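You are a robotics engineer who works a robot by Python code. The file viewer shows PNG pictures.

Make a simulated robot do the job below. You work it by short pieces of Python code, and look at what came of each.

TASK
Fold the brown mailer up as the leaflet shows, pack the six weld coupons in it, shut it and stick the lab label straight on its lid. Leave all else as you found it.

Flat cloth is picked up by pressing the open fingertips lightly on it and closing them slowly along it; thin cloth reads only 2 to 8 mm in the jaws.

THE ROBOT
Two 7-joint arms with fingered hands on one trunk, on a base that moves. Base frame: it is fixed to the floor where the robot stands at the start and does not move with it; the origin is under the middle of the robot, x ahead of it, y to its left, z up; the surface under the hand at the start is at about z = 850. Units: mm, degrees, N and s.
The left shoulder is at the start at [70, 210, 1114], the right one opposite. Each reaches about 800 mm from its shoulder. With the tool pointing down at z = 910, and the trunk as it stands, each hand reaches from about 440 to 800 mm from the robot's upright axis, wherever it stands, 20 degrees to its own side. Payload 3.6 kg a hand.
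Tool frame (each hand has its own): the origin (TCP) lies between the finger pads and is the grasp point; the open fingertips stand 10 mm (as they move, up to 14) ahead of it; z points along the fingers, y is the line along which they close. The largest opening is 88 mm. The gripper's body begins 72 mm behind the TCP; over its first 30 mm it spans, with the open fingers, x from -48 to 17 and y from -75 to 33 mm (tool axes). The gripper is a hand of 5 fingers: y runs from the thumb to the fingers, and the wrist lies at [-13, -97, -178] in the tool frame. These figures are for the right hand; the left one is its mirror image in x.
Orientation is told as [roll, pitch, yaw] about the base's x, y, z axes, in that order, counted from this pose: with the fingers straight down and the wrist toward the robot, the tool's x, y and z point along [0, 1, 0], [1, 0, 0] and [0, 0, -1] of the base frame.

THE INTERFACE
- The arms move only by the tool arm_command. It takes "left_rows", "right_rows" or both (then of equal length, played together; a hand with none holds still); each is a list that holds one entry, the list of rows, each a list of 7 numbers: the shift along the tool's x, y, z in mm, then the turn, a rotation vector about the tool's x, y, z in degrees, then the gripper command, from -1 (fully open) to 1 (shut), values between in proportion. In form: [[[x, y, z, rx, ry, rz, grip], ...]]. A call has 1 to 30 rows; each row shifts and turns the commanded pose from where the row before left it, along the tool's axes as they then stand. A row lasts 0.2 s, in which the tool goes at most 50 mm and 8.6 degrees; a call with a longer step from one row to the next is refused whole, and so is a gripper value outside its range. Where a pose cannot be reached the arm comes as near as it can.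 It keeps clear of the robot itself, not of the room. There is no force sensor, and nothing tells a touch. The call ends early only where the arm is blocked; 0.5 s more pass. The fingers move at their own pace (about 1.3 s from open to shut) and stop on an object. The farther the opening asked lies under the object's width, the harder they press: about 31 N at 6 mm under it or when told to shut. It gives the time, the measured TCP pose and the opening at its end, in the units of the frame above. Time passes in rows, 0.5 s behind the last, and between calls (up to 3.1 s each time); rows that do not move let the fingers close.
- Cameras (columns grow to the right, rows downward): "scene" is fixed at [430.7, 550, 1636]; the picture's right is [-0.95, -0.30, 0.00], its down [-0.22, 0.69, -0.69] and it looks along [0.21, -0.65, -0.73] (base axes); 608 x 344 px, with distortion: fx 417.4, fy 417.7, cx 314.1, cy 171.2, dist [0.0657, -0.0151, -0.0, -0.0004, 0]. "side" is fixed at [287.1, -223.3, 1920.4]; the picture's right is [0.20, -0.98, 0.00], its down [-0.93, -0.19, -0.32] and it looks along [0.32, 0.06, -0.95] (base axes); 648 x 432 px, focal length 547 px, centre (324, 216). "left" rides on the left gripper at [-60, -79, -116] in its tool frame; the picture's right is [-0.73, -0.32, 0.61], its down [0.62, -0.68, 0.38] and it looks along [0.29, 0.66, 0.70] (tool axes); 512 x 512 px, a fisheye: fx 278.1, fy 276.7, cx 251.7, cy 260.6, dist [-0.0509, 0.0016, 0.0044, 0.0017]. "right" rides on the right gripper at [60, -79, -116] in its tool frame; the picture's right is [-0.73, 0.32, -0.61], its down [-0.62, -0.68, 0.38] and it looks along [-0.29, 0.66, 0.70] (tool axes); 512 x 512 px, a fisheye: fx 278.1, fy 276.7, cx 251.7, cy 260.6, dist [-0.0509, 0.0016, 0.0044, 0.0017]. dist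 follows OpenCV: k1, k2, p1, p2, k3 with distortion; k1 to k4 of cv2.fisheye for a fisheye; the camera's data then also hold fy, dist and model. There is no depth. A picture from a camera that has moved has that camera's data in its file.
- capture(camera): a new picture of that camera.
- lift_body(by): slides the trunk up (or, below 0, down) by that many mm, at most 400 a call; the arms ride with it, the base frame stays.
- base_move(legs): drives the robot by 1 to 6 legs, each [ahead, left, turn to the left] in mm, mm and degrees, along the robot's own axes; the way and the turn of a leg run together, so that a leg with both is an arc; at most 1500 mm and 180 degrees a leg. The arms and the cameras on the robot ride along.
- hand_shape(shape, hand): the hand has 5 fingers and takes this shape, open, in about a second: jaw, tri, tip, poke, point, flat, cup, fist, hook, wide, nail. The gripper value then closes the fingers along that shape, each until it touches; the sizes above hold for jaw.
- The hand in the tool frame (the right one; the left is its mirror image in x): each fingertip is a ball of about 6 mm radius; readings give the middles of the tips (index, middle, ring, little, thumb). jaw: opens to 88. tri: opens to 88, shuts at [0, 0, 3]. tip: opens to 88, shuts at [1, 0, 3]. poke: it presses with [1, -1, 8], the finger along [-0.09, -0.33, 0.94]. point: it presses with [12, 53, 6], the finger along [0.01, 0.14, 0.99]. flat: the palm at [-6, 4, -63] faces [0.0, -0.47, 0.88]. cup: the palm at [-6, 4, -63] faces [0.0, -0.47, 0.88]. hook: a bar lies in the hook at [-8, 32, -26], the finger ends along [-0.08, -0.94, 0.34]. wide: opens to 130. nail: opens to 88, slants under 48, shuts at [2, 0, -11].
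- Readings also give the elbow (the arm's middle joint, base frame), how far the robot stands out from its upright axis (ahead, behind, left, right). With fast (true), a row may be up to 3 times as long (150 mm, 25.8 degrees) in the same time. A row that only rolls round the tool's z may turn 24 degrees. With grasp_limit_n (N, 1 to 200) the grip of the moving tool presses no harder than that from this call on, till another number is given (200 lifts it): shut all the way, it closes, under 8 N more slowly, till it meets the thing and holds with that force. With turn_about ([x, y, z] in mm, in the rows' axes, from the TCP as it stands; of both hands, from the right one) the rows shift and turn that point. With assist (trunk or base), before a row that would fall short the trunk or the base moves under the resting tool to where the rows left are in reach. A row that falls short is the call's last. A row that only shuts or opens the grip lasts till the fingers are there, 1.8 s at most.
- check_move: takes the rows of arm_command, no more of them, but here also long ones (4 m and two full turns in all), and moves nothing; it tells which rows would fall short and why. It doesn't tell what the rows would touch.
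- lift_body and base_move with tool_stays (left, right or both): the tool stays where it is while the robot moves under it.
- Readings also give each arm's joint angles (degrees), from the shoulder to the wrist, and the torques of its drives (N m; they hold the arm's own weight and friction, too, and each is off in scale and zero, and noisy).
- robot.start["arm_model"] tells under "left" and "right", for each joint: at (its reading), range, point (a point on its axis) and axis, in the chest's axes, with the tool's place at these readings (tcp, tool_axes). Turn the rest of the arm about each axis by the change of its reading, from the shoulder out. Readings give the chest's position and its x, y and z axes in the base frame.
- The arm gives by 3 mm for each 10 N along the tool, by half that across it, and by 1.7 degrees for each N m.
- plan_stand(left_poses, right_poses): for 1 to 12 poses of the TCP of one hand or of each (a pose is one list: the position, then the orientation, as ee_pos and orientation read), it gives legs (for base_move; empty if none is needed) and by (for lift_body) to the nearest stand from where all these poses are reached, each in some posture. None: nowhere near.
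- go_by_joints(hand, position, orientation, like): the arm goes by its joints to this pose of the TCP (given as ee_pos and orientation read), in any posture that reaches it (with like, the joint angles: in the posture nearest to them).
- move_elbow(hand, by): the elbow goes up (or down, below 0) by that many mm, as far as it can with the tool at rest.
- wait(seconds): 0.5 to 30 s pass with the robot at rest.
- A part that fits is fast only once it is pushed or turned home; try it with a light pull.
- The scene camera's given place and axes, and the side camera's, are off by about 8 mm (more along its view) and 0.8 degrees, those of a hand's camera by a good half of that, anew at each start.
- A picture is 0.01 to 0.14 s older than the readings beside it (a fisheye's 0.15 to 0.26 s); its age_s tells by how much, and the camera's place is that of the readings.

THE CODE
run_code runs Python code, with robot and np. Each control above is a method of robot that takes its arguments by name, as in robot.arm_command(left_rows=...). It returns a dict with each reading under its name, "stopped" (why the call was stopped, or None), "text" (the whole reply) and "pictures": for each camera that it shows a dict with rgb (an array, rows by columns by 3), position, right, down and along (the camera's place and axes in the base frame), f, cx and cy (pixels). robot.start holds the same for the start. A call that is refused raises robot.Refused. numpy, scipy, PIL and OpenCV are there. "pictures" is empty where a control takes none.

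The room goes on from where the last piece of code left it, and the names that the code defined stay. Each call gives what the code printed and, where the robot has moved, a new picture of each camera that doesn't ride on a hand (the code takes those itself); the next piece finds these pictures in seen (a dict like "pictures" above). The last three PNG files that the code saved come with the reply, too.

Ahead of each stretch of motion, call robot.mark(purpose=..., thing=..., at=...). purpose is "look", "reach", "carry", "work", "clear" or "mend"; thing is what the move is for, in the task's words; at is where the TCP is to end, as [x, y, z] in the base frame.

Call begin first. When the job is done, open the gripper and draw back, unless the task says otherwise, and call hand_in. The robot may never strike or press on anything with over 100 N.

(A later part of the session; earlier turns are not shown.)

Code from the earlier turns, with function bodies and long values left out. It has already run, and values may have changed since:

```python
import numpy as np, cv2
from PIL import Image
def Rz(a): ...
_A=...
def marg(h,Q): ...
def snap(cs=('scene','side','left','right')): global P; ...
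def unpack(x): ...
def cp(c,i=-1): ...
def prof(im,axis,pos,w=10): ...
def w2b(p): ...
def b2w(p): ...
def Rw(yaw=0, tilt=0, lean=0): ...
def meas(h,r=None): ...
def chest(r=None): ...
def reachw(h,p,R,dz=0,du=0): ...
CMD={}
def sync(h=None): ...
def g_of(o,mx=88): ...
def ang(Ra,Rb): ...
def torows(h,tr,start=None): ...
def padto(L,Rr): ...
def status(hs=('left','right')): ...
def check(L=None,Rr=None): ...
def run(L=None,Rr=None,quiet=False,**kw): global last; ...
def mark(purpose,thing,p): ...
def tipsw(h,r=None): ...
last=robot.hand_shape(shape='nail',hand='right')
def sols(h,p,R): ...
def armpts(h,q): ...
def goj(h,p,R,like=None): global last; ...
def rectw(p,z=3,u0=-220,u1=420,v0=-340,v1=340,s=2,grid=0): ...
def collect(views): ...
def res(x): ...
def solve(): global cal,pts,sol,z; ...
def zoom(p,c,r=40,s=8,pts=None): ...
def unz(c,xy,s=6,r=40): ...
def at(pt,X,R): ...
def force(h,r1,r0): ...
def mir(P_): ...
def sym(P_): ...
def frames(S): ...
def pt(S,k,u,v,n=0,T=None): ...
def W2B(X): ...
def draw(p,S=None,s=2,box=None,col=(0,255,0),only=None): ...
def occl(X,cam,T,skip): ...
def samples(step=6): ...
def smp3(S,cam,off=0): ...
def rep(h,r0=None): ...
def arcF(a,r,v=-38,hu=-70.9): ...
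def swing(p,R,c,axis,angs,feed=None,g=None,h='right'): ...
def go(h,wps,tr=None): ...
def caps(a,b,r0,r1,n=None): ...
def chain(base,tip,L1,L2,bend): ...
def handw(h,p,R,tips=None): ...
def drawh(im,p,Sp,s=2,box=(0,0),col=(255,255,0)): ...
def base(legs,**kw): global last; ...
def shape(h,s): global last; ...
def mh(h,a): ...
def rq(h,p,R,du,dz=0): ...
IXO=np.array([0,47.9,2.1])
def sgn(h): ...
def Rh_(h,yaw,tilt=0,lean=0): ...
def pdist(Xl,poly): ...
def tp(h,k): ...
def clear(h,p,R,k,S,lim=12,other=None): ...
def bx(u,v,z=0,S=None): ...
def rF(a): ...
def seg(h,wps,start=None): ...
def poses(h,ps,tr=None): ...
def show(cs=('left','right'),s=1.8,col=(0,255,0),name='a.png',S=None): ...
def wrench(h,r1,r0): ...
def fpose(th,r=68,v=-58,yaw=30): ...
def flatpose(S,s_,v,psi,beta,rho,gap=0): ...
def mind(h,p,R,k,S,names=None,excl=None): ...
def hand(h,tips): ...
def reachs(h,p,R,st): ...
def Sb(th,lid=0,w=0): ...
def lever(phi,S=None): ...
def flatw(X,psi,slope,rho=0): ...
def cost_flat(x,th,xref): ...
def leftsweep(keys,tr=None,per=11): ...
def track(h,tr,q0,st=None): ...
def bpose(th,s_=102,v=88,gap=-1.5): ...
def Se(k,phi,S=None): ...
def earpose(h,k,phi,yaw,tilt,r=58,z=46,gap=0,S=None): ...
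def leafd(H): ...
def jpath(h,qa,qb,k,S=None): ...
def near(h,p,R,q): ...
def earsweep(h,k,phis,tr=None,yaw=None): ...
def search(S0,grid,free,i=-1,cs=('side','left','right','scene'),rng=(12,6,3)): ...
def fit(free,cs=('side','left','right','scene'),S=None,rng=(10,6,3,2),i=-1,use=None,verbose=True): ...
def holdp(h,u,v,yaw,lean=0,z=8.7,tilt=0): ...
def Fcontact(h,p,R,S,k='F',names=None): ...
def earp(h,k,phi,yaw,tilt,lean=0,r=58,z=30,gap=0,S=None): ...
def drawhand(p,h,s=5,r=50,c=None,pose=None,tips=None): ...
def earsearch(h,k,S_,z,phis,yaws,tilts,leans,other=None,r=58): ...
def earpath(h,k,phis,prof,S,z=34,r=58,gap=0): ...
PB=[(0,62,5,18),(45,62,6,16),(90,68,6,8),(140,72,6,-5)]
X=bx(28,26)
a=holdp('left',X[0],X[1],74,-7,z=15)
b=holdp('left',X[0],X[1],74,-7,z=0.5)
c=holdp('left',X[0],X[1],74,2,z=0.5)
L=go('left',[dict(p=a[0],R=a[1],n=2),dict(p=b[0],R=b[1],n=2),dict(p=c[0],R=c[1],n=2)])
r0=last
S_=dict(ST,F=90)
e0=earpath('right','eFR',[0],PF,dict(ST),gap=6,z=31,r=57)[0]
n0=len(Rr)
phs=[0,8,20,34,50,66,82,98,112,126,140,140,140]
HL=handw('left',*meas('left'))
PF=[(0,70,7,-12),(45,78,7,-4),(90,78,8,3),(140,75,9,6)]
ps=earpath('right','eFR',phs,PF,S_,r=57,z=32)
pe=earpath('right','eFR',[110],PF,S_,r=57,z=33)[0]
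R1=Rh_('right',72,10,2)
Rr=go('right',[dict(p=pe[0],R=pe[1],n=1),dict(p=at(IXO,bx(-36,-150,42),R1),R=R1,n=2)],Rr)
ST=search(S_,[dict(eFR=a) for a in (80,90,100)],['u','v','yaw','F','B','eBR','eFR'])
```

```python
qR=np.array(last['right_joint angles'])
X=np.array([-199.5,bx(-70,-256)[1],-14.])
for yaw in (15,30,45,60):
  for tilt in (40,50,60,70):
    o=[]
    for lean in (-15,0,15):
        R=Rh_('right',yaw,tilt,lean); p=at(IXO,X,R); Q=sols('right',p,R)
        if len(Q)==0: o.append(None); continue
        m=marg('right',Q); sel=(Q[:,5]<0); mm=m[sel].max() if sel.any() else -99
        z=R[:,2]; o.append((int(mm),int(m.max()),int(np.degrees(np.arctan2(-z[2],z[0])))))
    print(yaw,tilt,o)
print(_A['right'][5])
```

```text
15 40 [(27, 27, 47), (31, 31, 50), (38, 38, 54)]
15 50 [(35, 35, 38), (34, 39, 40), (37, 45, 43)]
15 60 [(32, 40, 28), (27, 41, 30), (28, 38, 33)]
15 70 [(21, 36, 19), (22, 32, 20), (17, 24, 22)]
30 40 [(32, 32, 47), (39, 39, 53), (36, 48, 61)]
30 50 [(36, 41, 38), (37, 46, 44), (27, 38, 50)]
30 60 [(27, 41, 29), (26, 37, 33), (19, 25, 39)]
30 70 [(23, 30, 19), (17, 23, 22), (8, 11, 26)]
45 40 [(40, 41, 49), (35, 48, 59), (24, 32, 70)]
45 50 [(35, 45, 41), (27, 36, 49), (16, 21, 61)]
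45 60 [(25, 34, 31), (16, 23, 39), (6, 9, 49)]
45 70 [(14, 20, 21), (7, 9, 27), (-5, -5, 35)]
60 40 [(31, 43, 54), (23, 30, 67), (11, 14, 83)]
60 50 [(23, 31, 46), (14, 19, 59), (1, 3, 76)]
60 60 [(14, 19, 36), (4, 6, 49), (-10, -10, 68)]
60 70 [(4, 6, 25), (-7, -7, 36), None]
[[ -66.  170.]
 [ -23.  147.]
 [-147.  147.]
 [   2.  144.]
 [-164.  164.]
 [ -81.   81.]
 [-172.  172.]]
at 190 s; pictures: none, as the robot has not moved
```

```python
def Ss(side,s,psi,S=None):
    S=dict(S or ST); S['s'+side]=s; S['r'+side]=psi/2; S['i'+side]=psi/2; return S
def flapX(side,s,psi,a,u,S=None,gap=0):
    sg=1 if side=='L' else -1
    return pt(Ss(side,s,psi,S),'i'+side,u,sg*(203.4+a),-1.25-6.3-gap)
def raise_path(h,side,S,u0):
    # s, psi, a, u, gap, yaw, tilt, lean
    K=[(3,4,52,u0,6,30,56,-10),(9,10,52,u0+3,7,31,56,-10),(16,14,52,u0+6,7,35,55,-9),(24,16,52,u0+8,5,41,53,-8),(33,17,52,u0+10,3,47,51,-6),(42,18,52,u0+13,1,53,48,-5),
       (52,18,52,-44,0,59,45,-4),(62,18,52,-37,0,65,41,-3),(72,19,52,-31,0,71,37,-2),(82,20,52,-26,0,77,33,-1),(91,22,52,-22,0,83,29,0),(91,34,52,-20,0,88,26,0),(91,42,52,-20,0,90,25,0)]
    out=[]
    for s,psi,a,u,gp,y,t,l in K:
        R=Rh_(h,y,t,l); out.append((at(IXO,flapX(side,s,psi,a,u,S,gp),R),R))
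    return out,K
u0=-199.5-bx(0,-255)[0]; print(u0)
ps,K=raise_path('right','R',ST,u0)
Rs=Rh_('right',30,56,-10); vs=bx(-70,-255.4)[1]
R1=Rh_('right',56,26,-4); R2=Rh_('right',38,46,-8)
app=go('right',[dict(p=at(IXO,[-198,-205,44],R1),R=R1,n=3),dict(p=at(IXO,[-222,-250,22],R2),R=R2,n=4),dict(p=at(IXO,[-221,vs,-8],Rs),R=Rs,n=2),dict(p=at(IXO,[-211,vs,-17],Rs),R=Rs,n=1),dict(p=at(IXO,[-199.5,vs,-17],Rs),R=Rs,n=1)])
for x in app: print(clear('right',x[0],x[1],'nail88',ST,lim=9))
HL=handw('left',*meas('left'))
for x,k in zip(ps,K): print(k[:2],(x[0]+x[1]@IXO).round(0),clear('right',x[0],x[1],'nail88',Ss('R',*k[:2]),lim=6,other=HL))
tr=poses('right',ps,app); print(len(tr),[t[1] for t in track('right',tr,qR)]); print(track('right',tr,qR)[len(app)-1],track('right',tr,qR)[-1]); check(None,tr)
```

```text
-64.6361505173104
{}
{}
{}
{}
{}
{}
{}
{'iR': (9, (0, 47, 2))}
{}
{}
{'iR': (4, (4, 48, -14)), 'table': 2}
(3, 4) [-199. -265.   -1.] {'iR': (0, (2, 48, -8)), 'table': 2}
(9, 10) [-196. -265.   18.] {'iR': (0, (4, 48, -14))}
(16, 14) [-194. -261.   39.] {'iR': (-1, (4, 48, -14))}
(24, 16) [-192. -252.   60.] {'iR': (-1, (4, 48, -14))}
(33, 17) [-190. -239.   81.] {'iR': (0, (4, 48, -14))}
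(42, 18) [-187. -223.  100.] {'iR': (0, (4, 48, -14))}
(52, 18) [-179. -203.  115.] {'iR': (0, (0, 47, 2))}
(62, 18) [-172. -182.  126.] {'iR': (0, (0, 47, 2))}
(72, 19) [-166. -159.  134.] {'iR': (0, (0, 47, 2))}
(82, 20) [-161. -134.  138.] {'iR': (0, (0, 47, 2))}
(91, 22) [-158. -111.  137.] {'iR': (0, (0, 47, 2))}
(91, 34) [-156. -100.  133.] {'iR': (0, (0, 47, 2))}
(91, 42) [-156.  -93.  129.] {'iR': (0, (0, 47, 2))}
24 [35, 24, 1, 19, 25, 26, 20, 22, 21, 23, 25, 25, 26, 29, 34, 32, 33, 34, 33, 22, 20, 16, 12, 11]
([-25, 16, 13, 94, 139, -39, -128], 25, 2) ([41, 47, -41, 93, 115, -69, -67], 11, 3)
every row is in reach
right fingertips at the last pose, as now bent (base frame): [[403.0, -483.0, 979.0], [398.0, -548.0, 995.0], [410.0, -556.0, 1000.0], [419.0, -561.0, 1004.0], [386.0, -571.0, 938.0]]
at 192 s; pictures: scene, side
```

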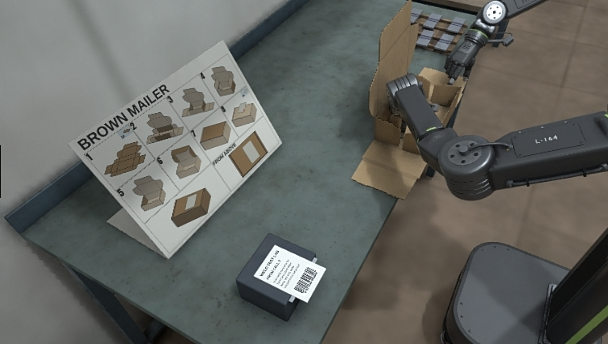

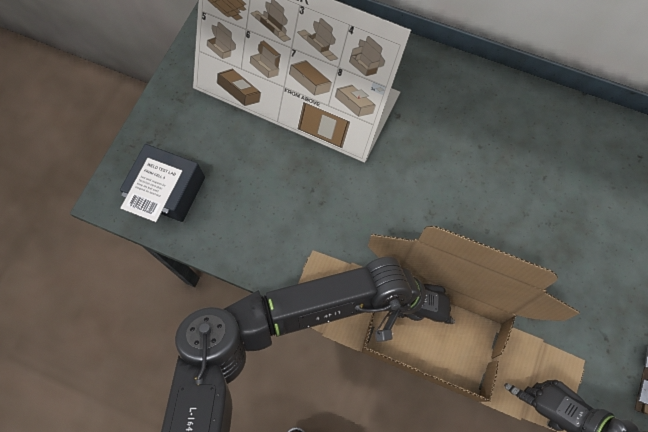

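```python
tr=poses('right',ps[:3],app)
mark('work','brown mailer: raise the right side wall',ps[-1][0])
run(None,tr); rep('left',r0); rep('right')
snap(); ST=search(ST,[Ss('R',s,p_) for s,p_ in ((16,14),(20,6),(12,24),(0,0))],['u','v','yaw','sR','rR','iR']); show()
```

```text
left p [-107.4   18.6    8. ] err [1.  0.4 5.5] rot err [ 0.6 -0.2 -0.1] open 79.8 q [62, 27, -76, 80, -96, 54, 151]
right p [-219.7 -277.2   -1.4] err [-2.1  0.  -2.2] rot err [ 0.1 -0.2 -0.2] open 87.4 q [-28, 27, 11, 105, 140, -32, -119]
left tips [[-93.8, -30.1, 6.5], [-121.4, 66.8, 7.2]] F [  1.   -2.8 -11.3]
right tips [[-193.7, -260.3, 37.7], [-242.6, -293.8, -43.4]] F None
{'u': -135.9, 'v': -8.4, 'yaw': 0.3, 'sR': 14.9, 'rR': 7.0, 'iR': 2.1} n [305, 210, 197, 350] med 0.41
at 196 s; pictures: scene, side, a.png
```

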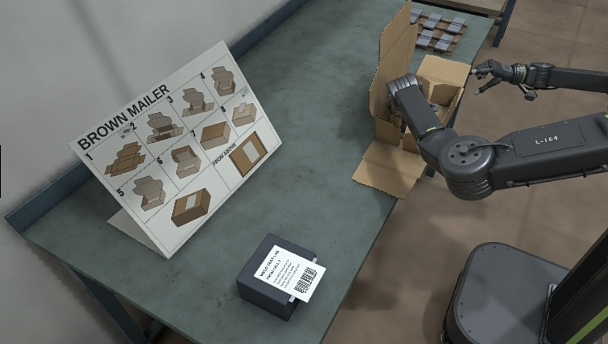

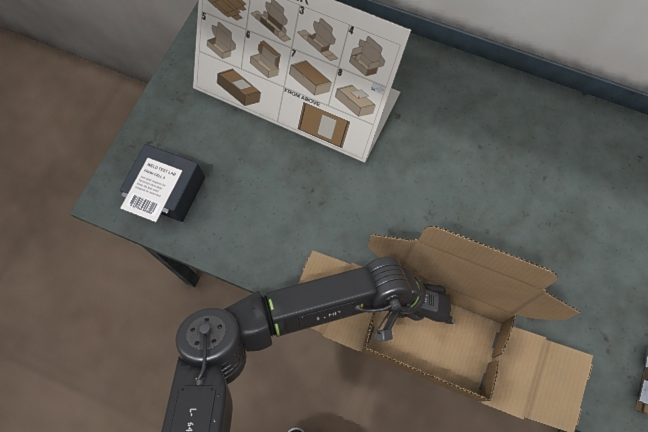

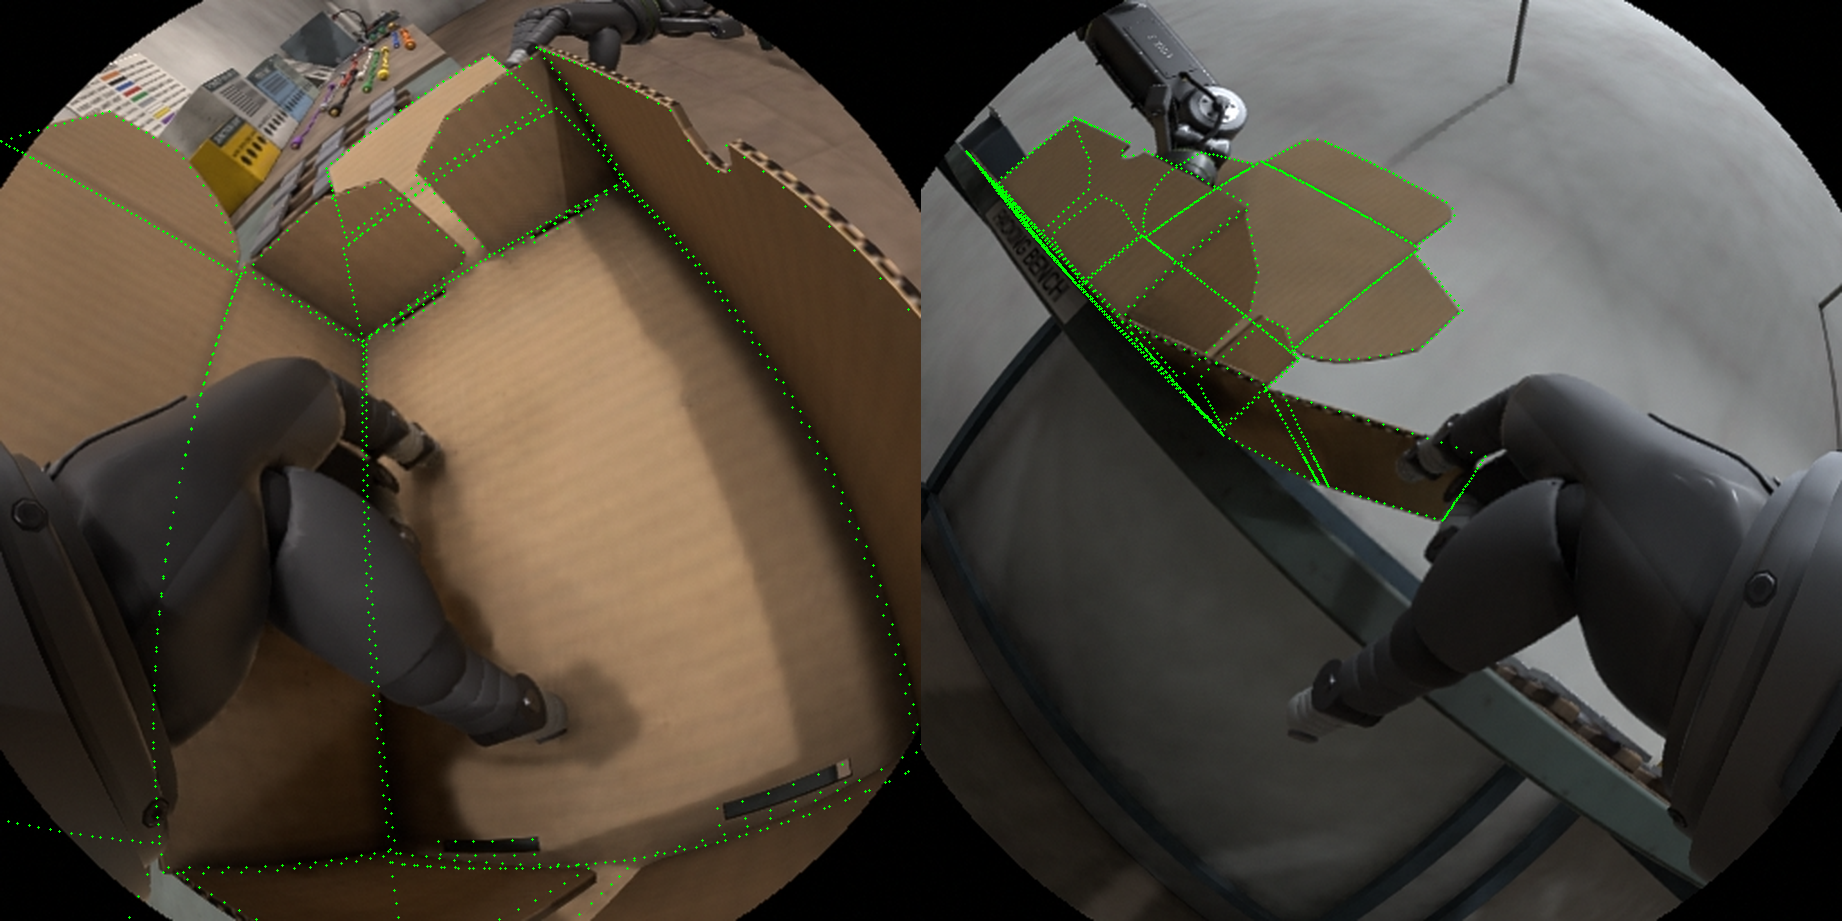

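```python
tr=poses('right',ps[3:])
run(None,tr); rep('left',r0); rep('right')
snap(); ST=search(ST,[Ss('R',s,p_) for s,p_ in ((91,42),(86,54),(80,66))],['u','v','yaw','sR','rR','iR','B','F']); show()
```

```text
left p [-107.3   18.6    8. ] err [1.1 0.3 5.5] rot err [ 0.5 -0.2  0. ] open 79.8 q [62, 27, -76, 81, -96, 53, 151]
right p [-157.6 -137.5  109.8] err [-2.  -0.1 -0.6] rot err [-0.   0.2  0.1] open 75.8 q [41, 48, -41, 94, 115, -69, -66]
left tips [[-93.6, -30.2, 6.6], [-121.4, 66.7, 7.2]] F [  0.7  -3.6 -10.7]
right tips [[-158.7, -100.4, 122.5], [-157.2, -183.0, 87.7]] F None
{'u': -136.4, 'v': -8.8, 'yaw': 0.3, 'sR': 89.6, 'rR': 22.4, 'iR': 21.0, 'B': 84.7, 'F': 90.6} n [253, 217, 108, 350] med 0.44
at 201 s; pictures: scene, side, a.png
```

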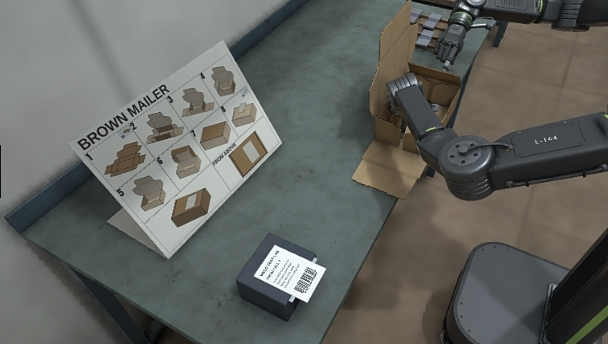

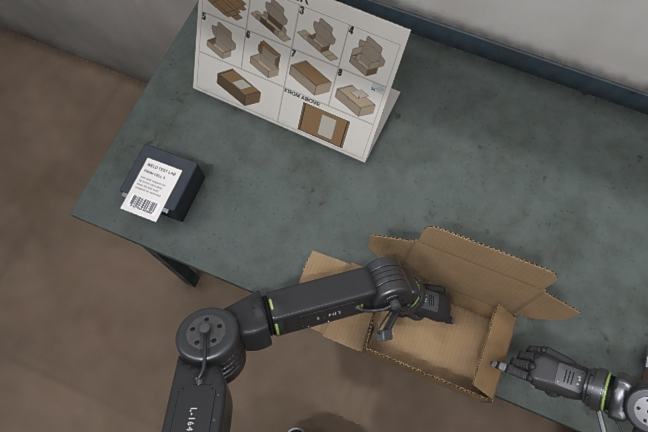

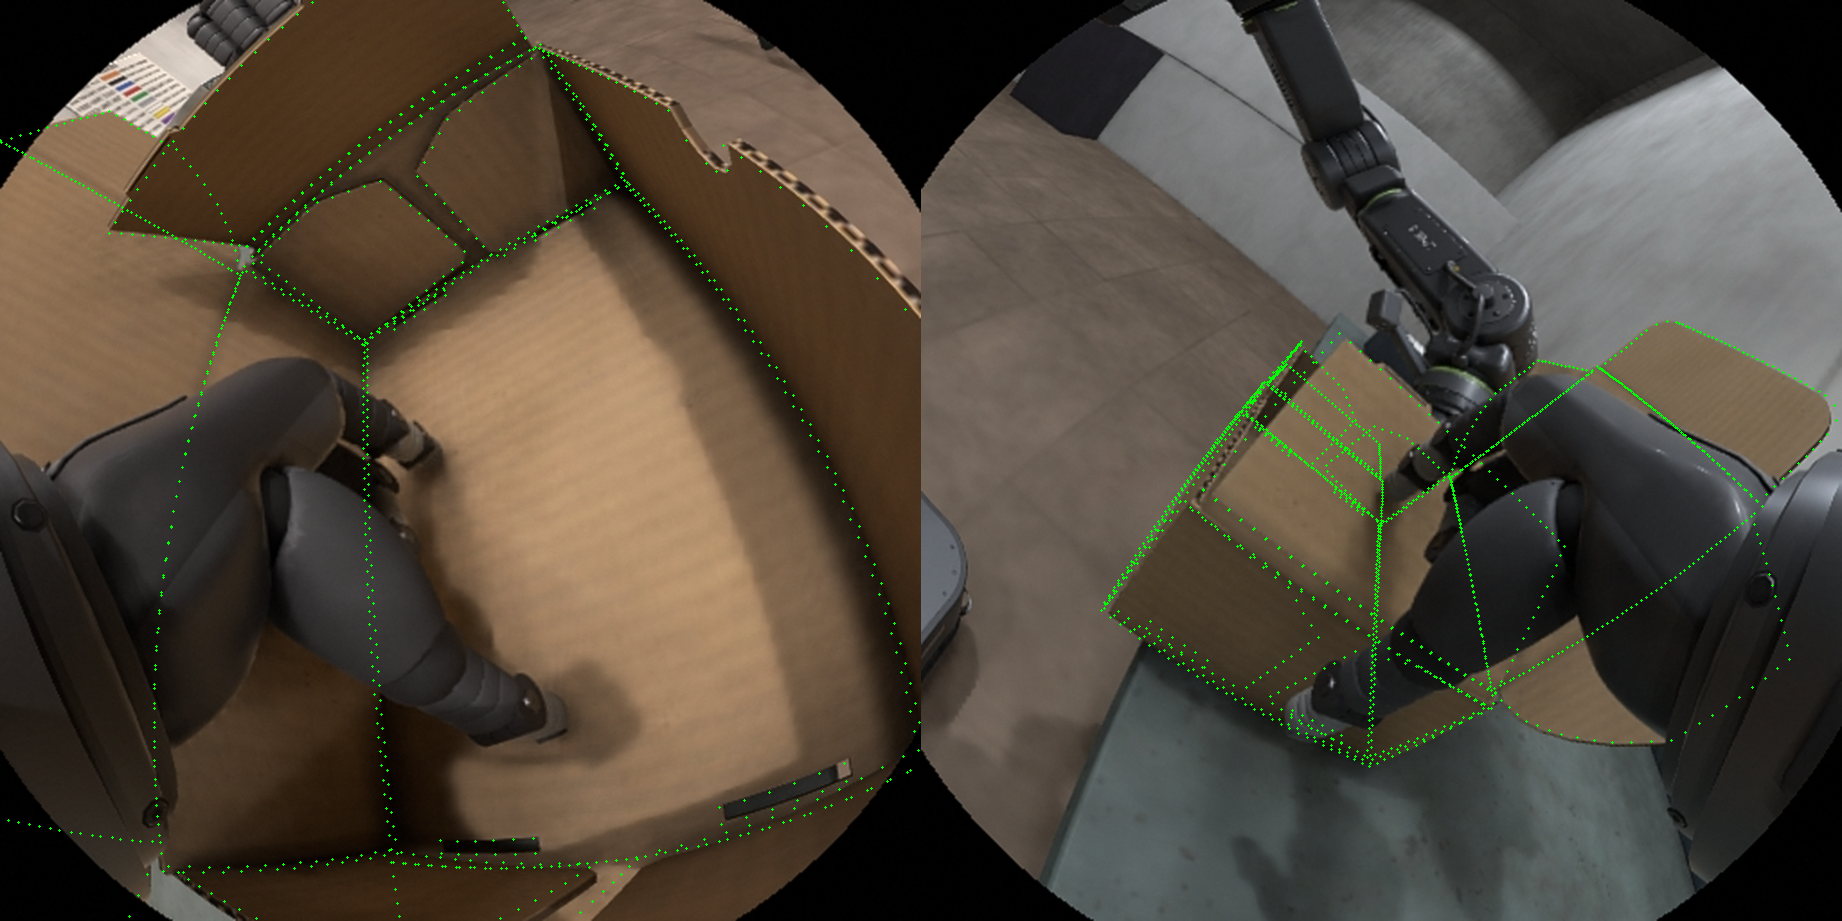

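```python
def roll_path(h,side,S,K,u=-8,yaw=88):
    sg=1 if side=='L' else -1; out=[]
    for psi,a,tilt,gap in K:
        R=Rh_(h,yaw,tilt,0); Xf=flapX(side,90.3,psi,a,u,S)
        n=Rz(S['yaw'])@[0,sg,0]; dist=(bx(0,sg*(118.6+1.25+7.3+gap),0,S)-Xf)@n
        d=min(99.5,dist/abs(R[:,1]@n)); o=float(np.clip((d-13)/86.5*88,0,88))
        ft=np.array([-9*(-sgn(h)),6+o/88*43.5,2.5+2*np.sin(np.pi*o/88)])
        out.append((at(ft,Xf,R),R,g_of(o)))
    return out
print(sgn('right'))
KR=[(56,52,26,30),(70,52,28,12),(84,52,26,4),(98,52,21,0),(112,52,15,-1),(126,51,10,-1),(140,50,6,-1),(153,48,3,-1),(164,47,1,-1),(173,46,0,-1)]
rp=roll_path('right','R',ST,KR,u=-14)
HL=handw('left',*meas('left'))
for x,k in zip(rp,KR):
    o=(1-x[2])*44; print(k[0],x[0].round(0),round(o),clear('right',x[0],x[1],float(o),Ss('R',90.3,k[0]),lim=7,other=HL),{a:b for a,b in clear('left',*meas('left'),last['left_fingertips'],Ss('R',90.3,k[0]),lim=20).items() if a=='iR'})
print([t[1] for t in track('right',rp,last['right_joint angles'])]); check(None,poses('right',rp))
```

```text
-1
56 [-160. -126.  103.] 79 {'iR': (0, (-9, 45, 3))} {}
70 [-160. -113.   94.] 69 {'iR': (1, (-9, 40, 3))} {}
84 [-160. -107.   84.] 65 {'sR': (5, (0, -38, 1)), 'iR': (1, (-8, 38, 3))} {}
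98 [-160. -103.   75.] 60 {'eFR': (6, (0, -36, 1)), 'sR': (1, (0, -36, 1)), 'rR': (4, (0, -32, -13)), 'iR': (1, (-8, 35, 3))} {}
112 [-160. -103.   66.] 55 {'eFR': (4, (0, -33, 1)), 'sR': (0, (0, -33, 1)), 'rR': (2, (0, -30, -19)), 'iR': (1, (-8, 33, 3))} {'iR': (15, (-7, 47, -36))}
126 [-160. -105.   57.] 49 {'eFR': (4, (0, -28, -13)), 'sR': (-1, (0, -28, -13)), 'rR': (1, (0, -27, -25)), 'iR': (1, (-9, 30, 2))} {}
140 [-160. -109.   49.] 40 {'eFR': (3, (0, -25, -13)), 'sR': (-1, (0, -25, -13)), 'rR': (0, (0, -24, -31)), 'iR': (1, (-9, 26, 2))} {}
153 [-160. -113.   44.] 31 {'eFR': (3, (0, -21, -13)), 'sR': (-1, (0, -21, -13)), 'rR': (0, (1, -22, -42)), 'iR': (1, (-9, 21, 3))} {}
164 [-159. -117.   40.] 22 {'eFR': (4, (0, -18, -13)), 'sR': (-1, (0, -17, 2)), 'rR': (0, (1, -21, -42)), 'iR': (0, (-9, 17, 3))} {}
173 [-159. -120.   38.] 15 {'eFR': (4, (0, -14, 2)), 'sR': (-1, (0, -14, 2)), 'rR': (1, (1, -19, -42)), 'iR': (0, (-23, 13, 0))} {}
[18, 20, 21, 21, 22, 21, 20, 20, 20, 19]
every row is in reach
right fingertips at the last pose, as now bent (base frame): [[404.0, -471.0, 883.0], [401.0, -514.0, 927.0], [414.0, -520.0, 934.0], [422.0, -523.0, 939.0], [383.0, -558.0, 886.0]]
at 203 s; pictures: scene, side
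```

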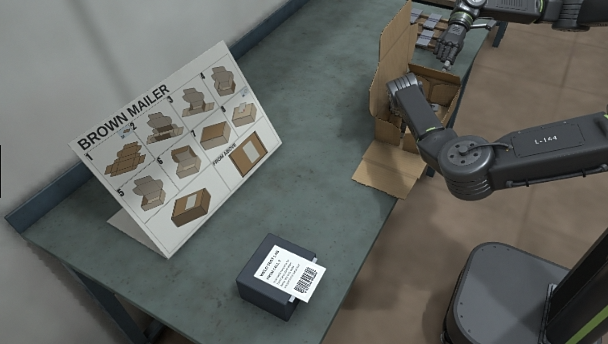

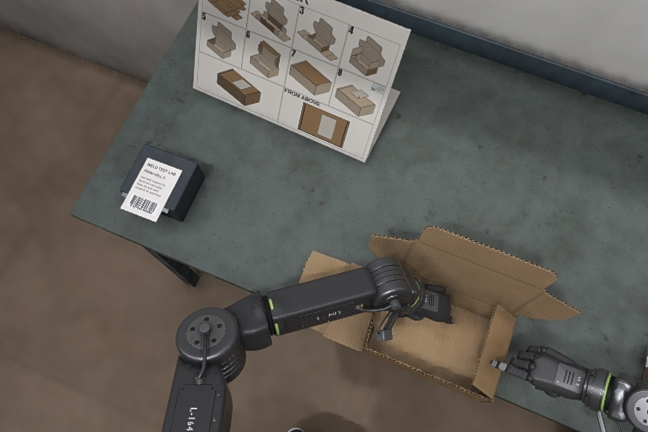

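```python
KR=[(56,52,26,30),(70,52,28,12),(84,52,26,4),(98,52,22,0),(112,52,17,-.5),(126,51,12,-.5),(140,50,9,-.5),(153,48,6,-.5),(164,47,4,-.5),(173,46,3,-.5)]
rp=roll_path('right','R',ST,KR,u=-14,yaw=89)
mark('work','brown mailer: roll the right inner flap over',rp[-1][0])
shape('right','jaw')
run(None,poses('right',rp[:6]),grasp_limit_n=22); rep('left',r0); print(last['right_fingertips'])
snap(); ST=search(ST,[Ss('R',s,p_) for s,p_ in ((90,126),(88,112),(86,100))],['u','v','yaw','sR','rR','iR','B','F']); show()
```

```text
right jaw [[3.6, 50.5, 2.0], [-8.6, 42.4, 3.5], [-23.6, 43.3, 0.7], [-36.9, 39.1, -12.2], [-0.4, -50.6, 0.8]] 78.6
left p [-107.3   18.7    8.3] err [1.1 0.4 5.8] rot err [ 0.5 -0.3  0. ] open 79.4 q [62, 27, -76, 81, -97, 54, 151]
right p [-160.6 -104.8   54.5] err [-1.1  1.  -1.6] rot err [-0.  0.  0.] open 47.5 q [45, 44, -52, 96, 99, -65, -56]
left tips [[-93.7, -30.1, 6.9], [-121.0, 65.6, 7.1]] F [  1.5  -3.  -12.4]
[[5.3, 30.3, 3.8], [-9.8, 30.6, 3.3], [-23.4, 28.9, 0.5], [-35.7, 26.2, -9.5], [0.2, -28.3, 1.7]]
{'u': -136.4, 'v': -7.7, 'yaw': -0.1, 'sR': 89.8, 'rR': 91.8, 'iR': 29.7, 'B': 84.9, 'F': 92.1} n [248, 140, 157, 271] med 0.54
at 206 s; pictures: scene, side, a.png
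```

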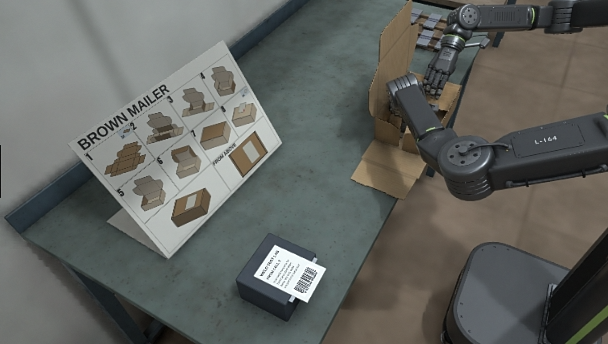

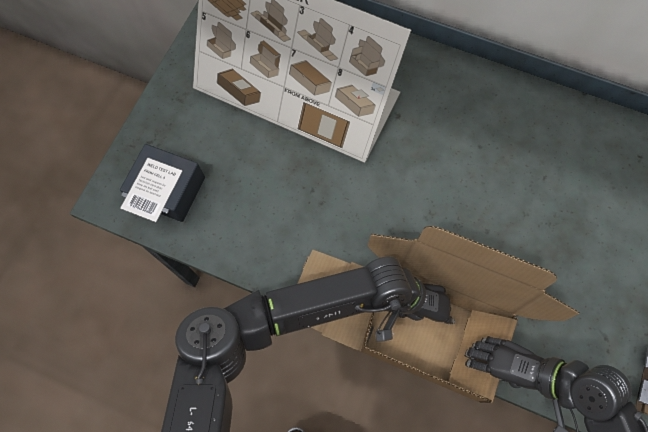

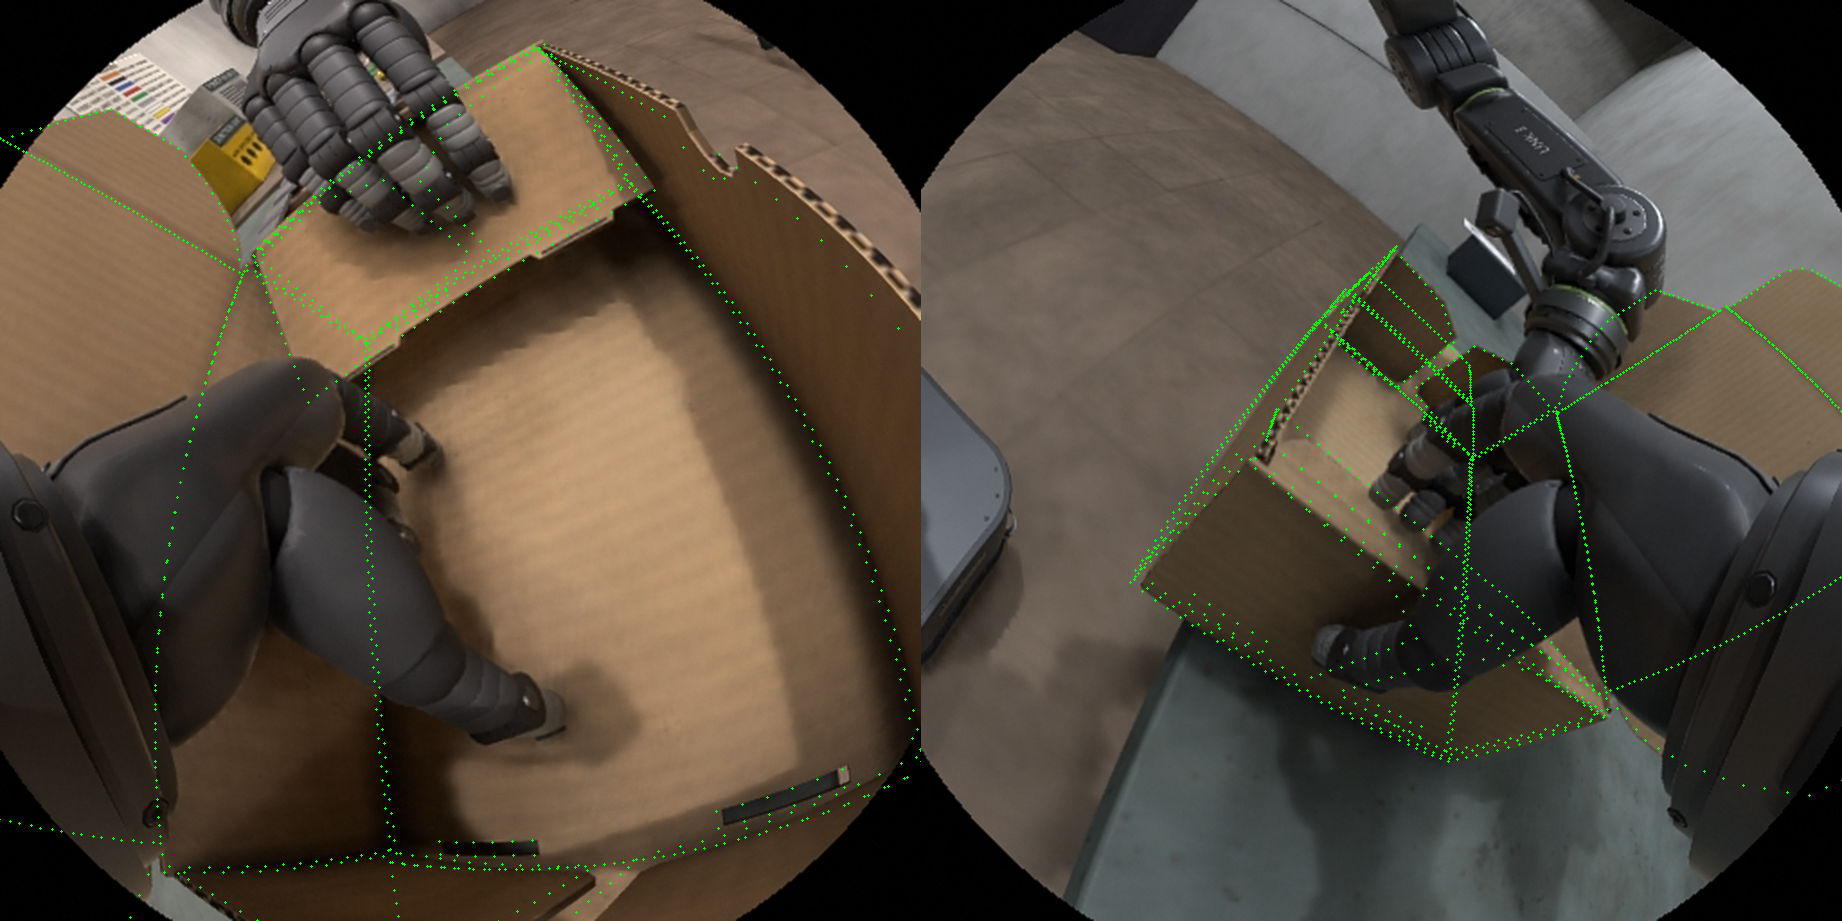

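```python
tr=poses('right',rp[6:])
Rp=Rh_('right',90,2,0); pp=at([0,0,3],bx(-23,-115.3,36),Rp)
tr=go('right',[dict(p=pp,R=Rp,g=g_of(6),n=1),dict(g=1,n=1)],tr)
run(None,tr); rep('left',r0); print(last['right_fingertips'])
snap(); ST=search(ST,[dict(sR=90,rR=90,iR=a) for a in (90,80,70)],['u','v','yaw','sR','rR','iR','B','F']); show(col=None)
Image.fromarray(draw(cp('left'),s=5,box=(110,0,400,220))).save('b.png')
```

```text
left p [-107.4   19.     8.3] err [1.  0.8 5.8] rot err [ 0.6 -0.3 -0.2] open 79.4 q [62, 27, -76, 81, -97, 54, 151]
right p [-159.4 -119.7   37.7] err [ 0.3  3.3 -1.3] rot err [0.1 0.1 0. ] open 24.0 q [48, 43, -56, 96, 91, -69, -52]
left tips [[-93.9, -29.7, 6.8], [-121.0, 66.0, 7.2]] F [  1.3  -1.9 -11.5]
[[5.6, 20.8, 3.3], [-10.0, 19.8, 2.7], [-23.3, 19.6, -0.5], [-36.1, 17.3, -9.4], [0.7, -11.0, 0.9]]
{'u': -136.4, 'v': -7.6, 'yaw': -0.1, 'sR': 89.5, 'rR': 109.1, 'iR': 53.2, 'B': 85.1, 'F': 91.4} n [254, 166, 134, 269] med 0.5
at 210 s; pictures: scene, side, a.png, b.png
```

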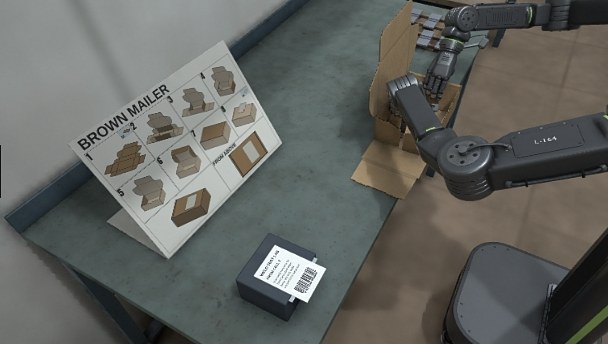

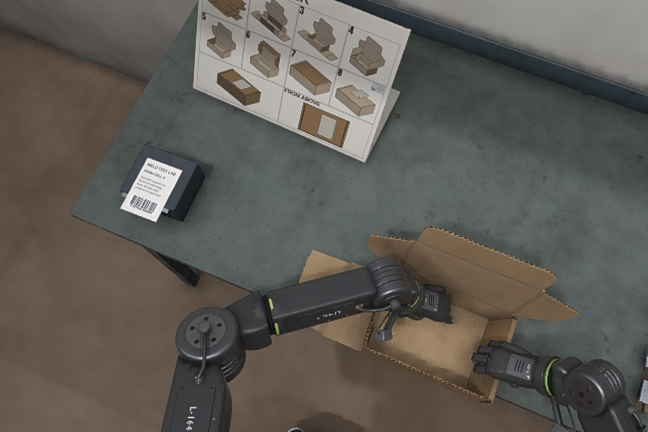

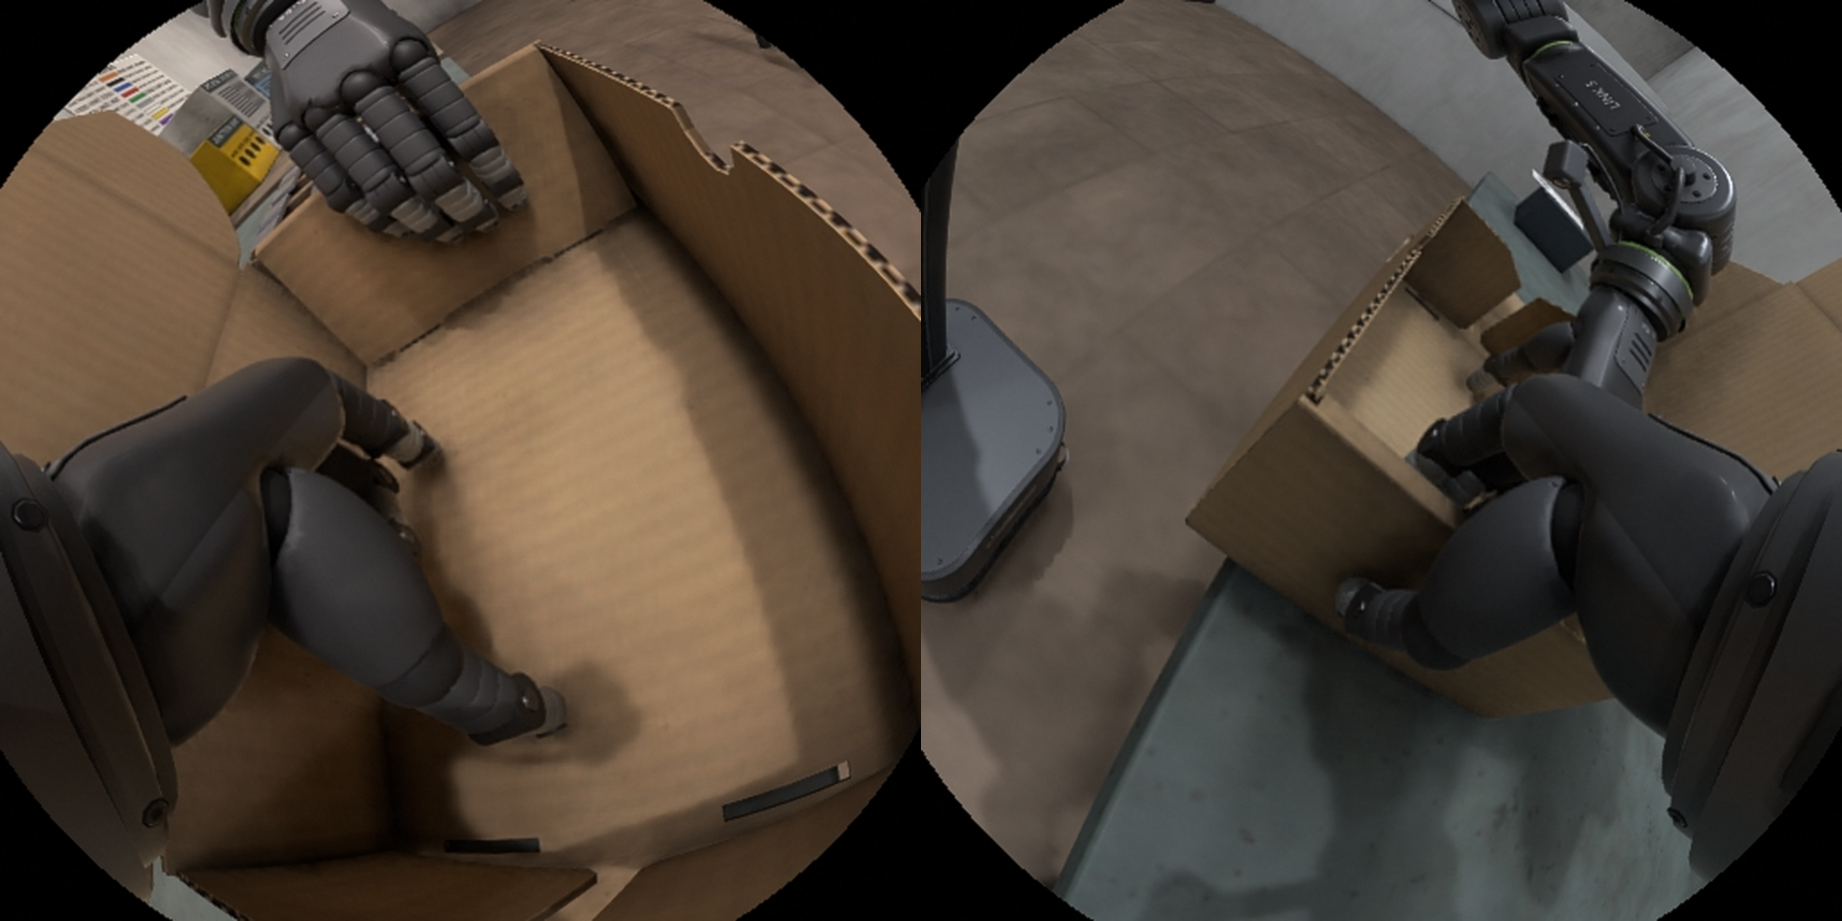

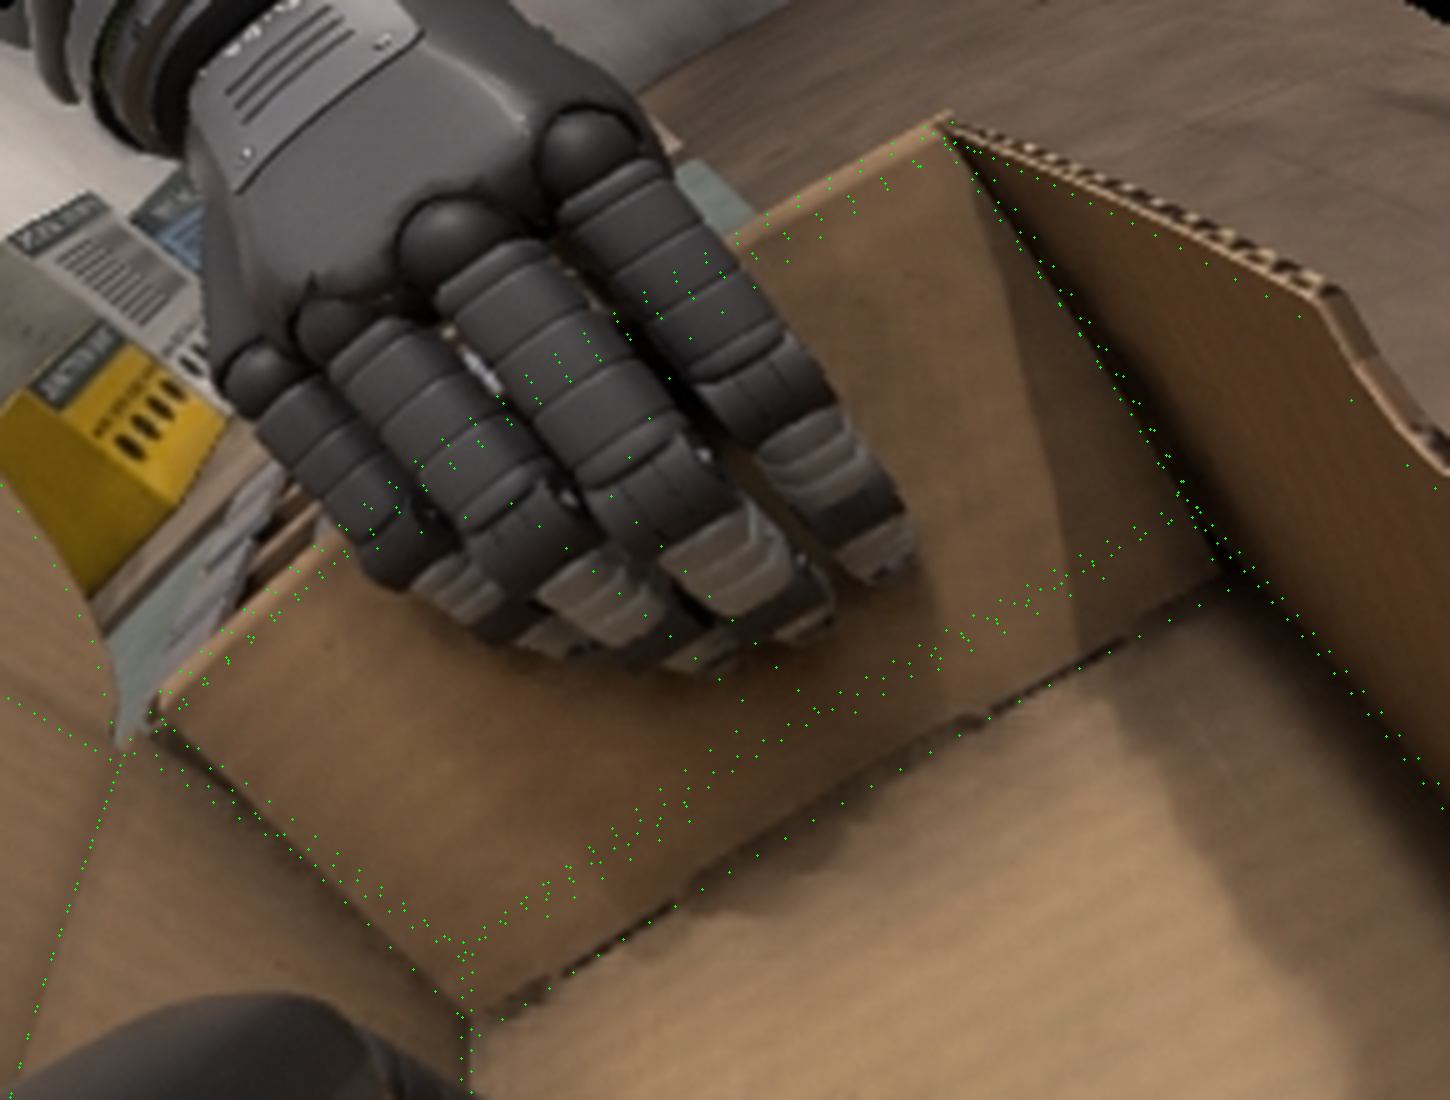

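```python
Rp=Rh_('right',90,-2,0); p0,R0_=CMD['right']
p1=at([0,0,3],bx(-18,-109,30),Rp); p2=at([0,0,3],bx(-16,-112,22.5),Rp); p3=at([0,0,3],bx(-16,-114.5,23),Rp)
print(clear('right',p2,Rp,30.,ST,lim=6),track('right',[(p2,Rp)],last['right_joint angles']))
tr=go('right',[dict(p=p0+[0,4,0],g=g_of(34),n=1),dict(p=p1,R=Rp,n=2),dict(p=p2,n=1),dict(p=p3,g=1,n=1),dict(n=4)])
mark('work','brown mailer: press the right tabs into their slots',p3)
run(None,tr,grasp_limit_n=200); rep('left',r0); print(last['right_fingertips'])
snap(); ST=search(ST,[dict(sR=90,rR=90,iR=90),dict(sR=90,rR=100,iR=68)],['u','v','yaw','sR','rR','iR','B','F']); show(col=None)
Image.fromarray(draw(cp('left'),s=5,box=(110,0,400,220),col=None)).save('b.png')
```

```text
{'sR': (-2, (1, -21, -52)), 'rR': (-1, (1, -21, -52)), 'iR': (-4, (5, 20, 2))} [([50, 41, -59, 93, 88, -70, -51], 10, 3)]
left p [-107.2   18.4    8.3] err [1.2 0.1 5.8] rot err [ 0.6 -0.2 -0.2] open 78.9 q [62, 27, -76, 81, -96, 54, 151]
right p [-153.5 -122.1   25.5] err [-1.  -0.1 -0.5] rot err [ 0.2 -0.2  0.1] open 14.8 q [51, 42, -60, 93, 88, -69, -51]
left tips [[-92.8, -29.5, 6.9], [-120.7, 65.4, 7.2]] F [  0.4  -3.3 -11.2]
[[4.8, 12.3, 2.2], [-9.4, 12.7, 1.1], [-22.3, 12.7, -0.2], [-35.5, 13.9, -9.5], [2.6, -3.3, -2.3]]
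{'u': -135.5, 'v': -3.1, 'yaw': -0.6, 'sR': 91.6, 'rR': 81.7, 'iR': 98.2, 'B': 85.3, 'F': 90.0} n [245, 185, 92, 273] med 0.49
at 213 s; pictures: scene, side, a.png, b.png
```

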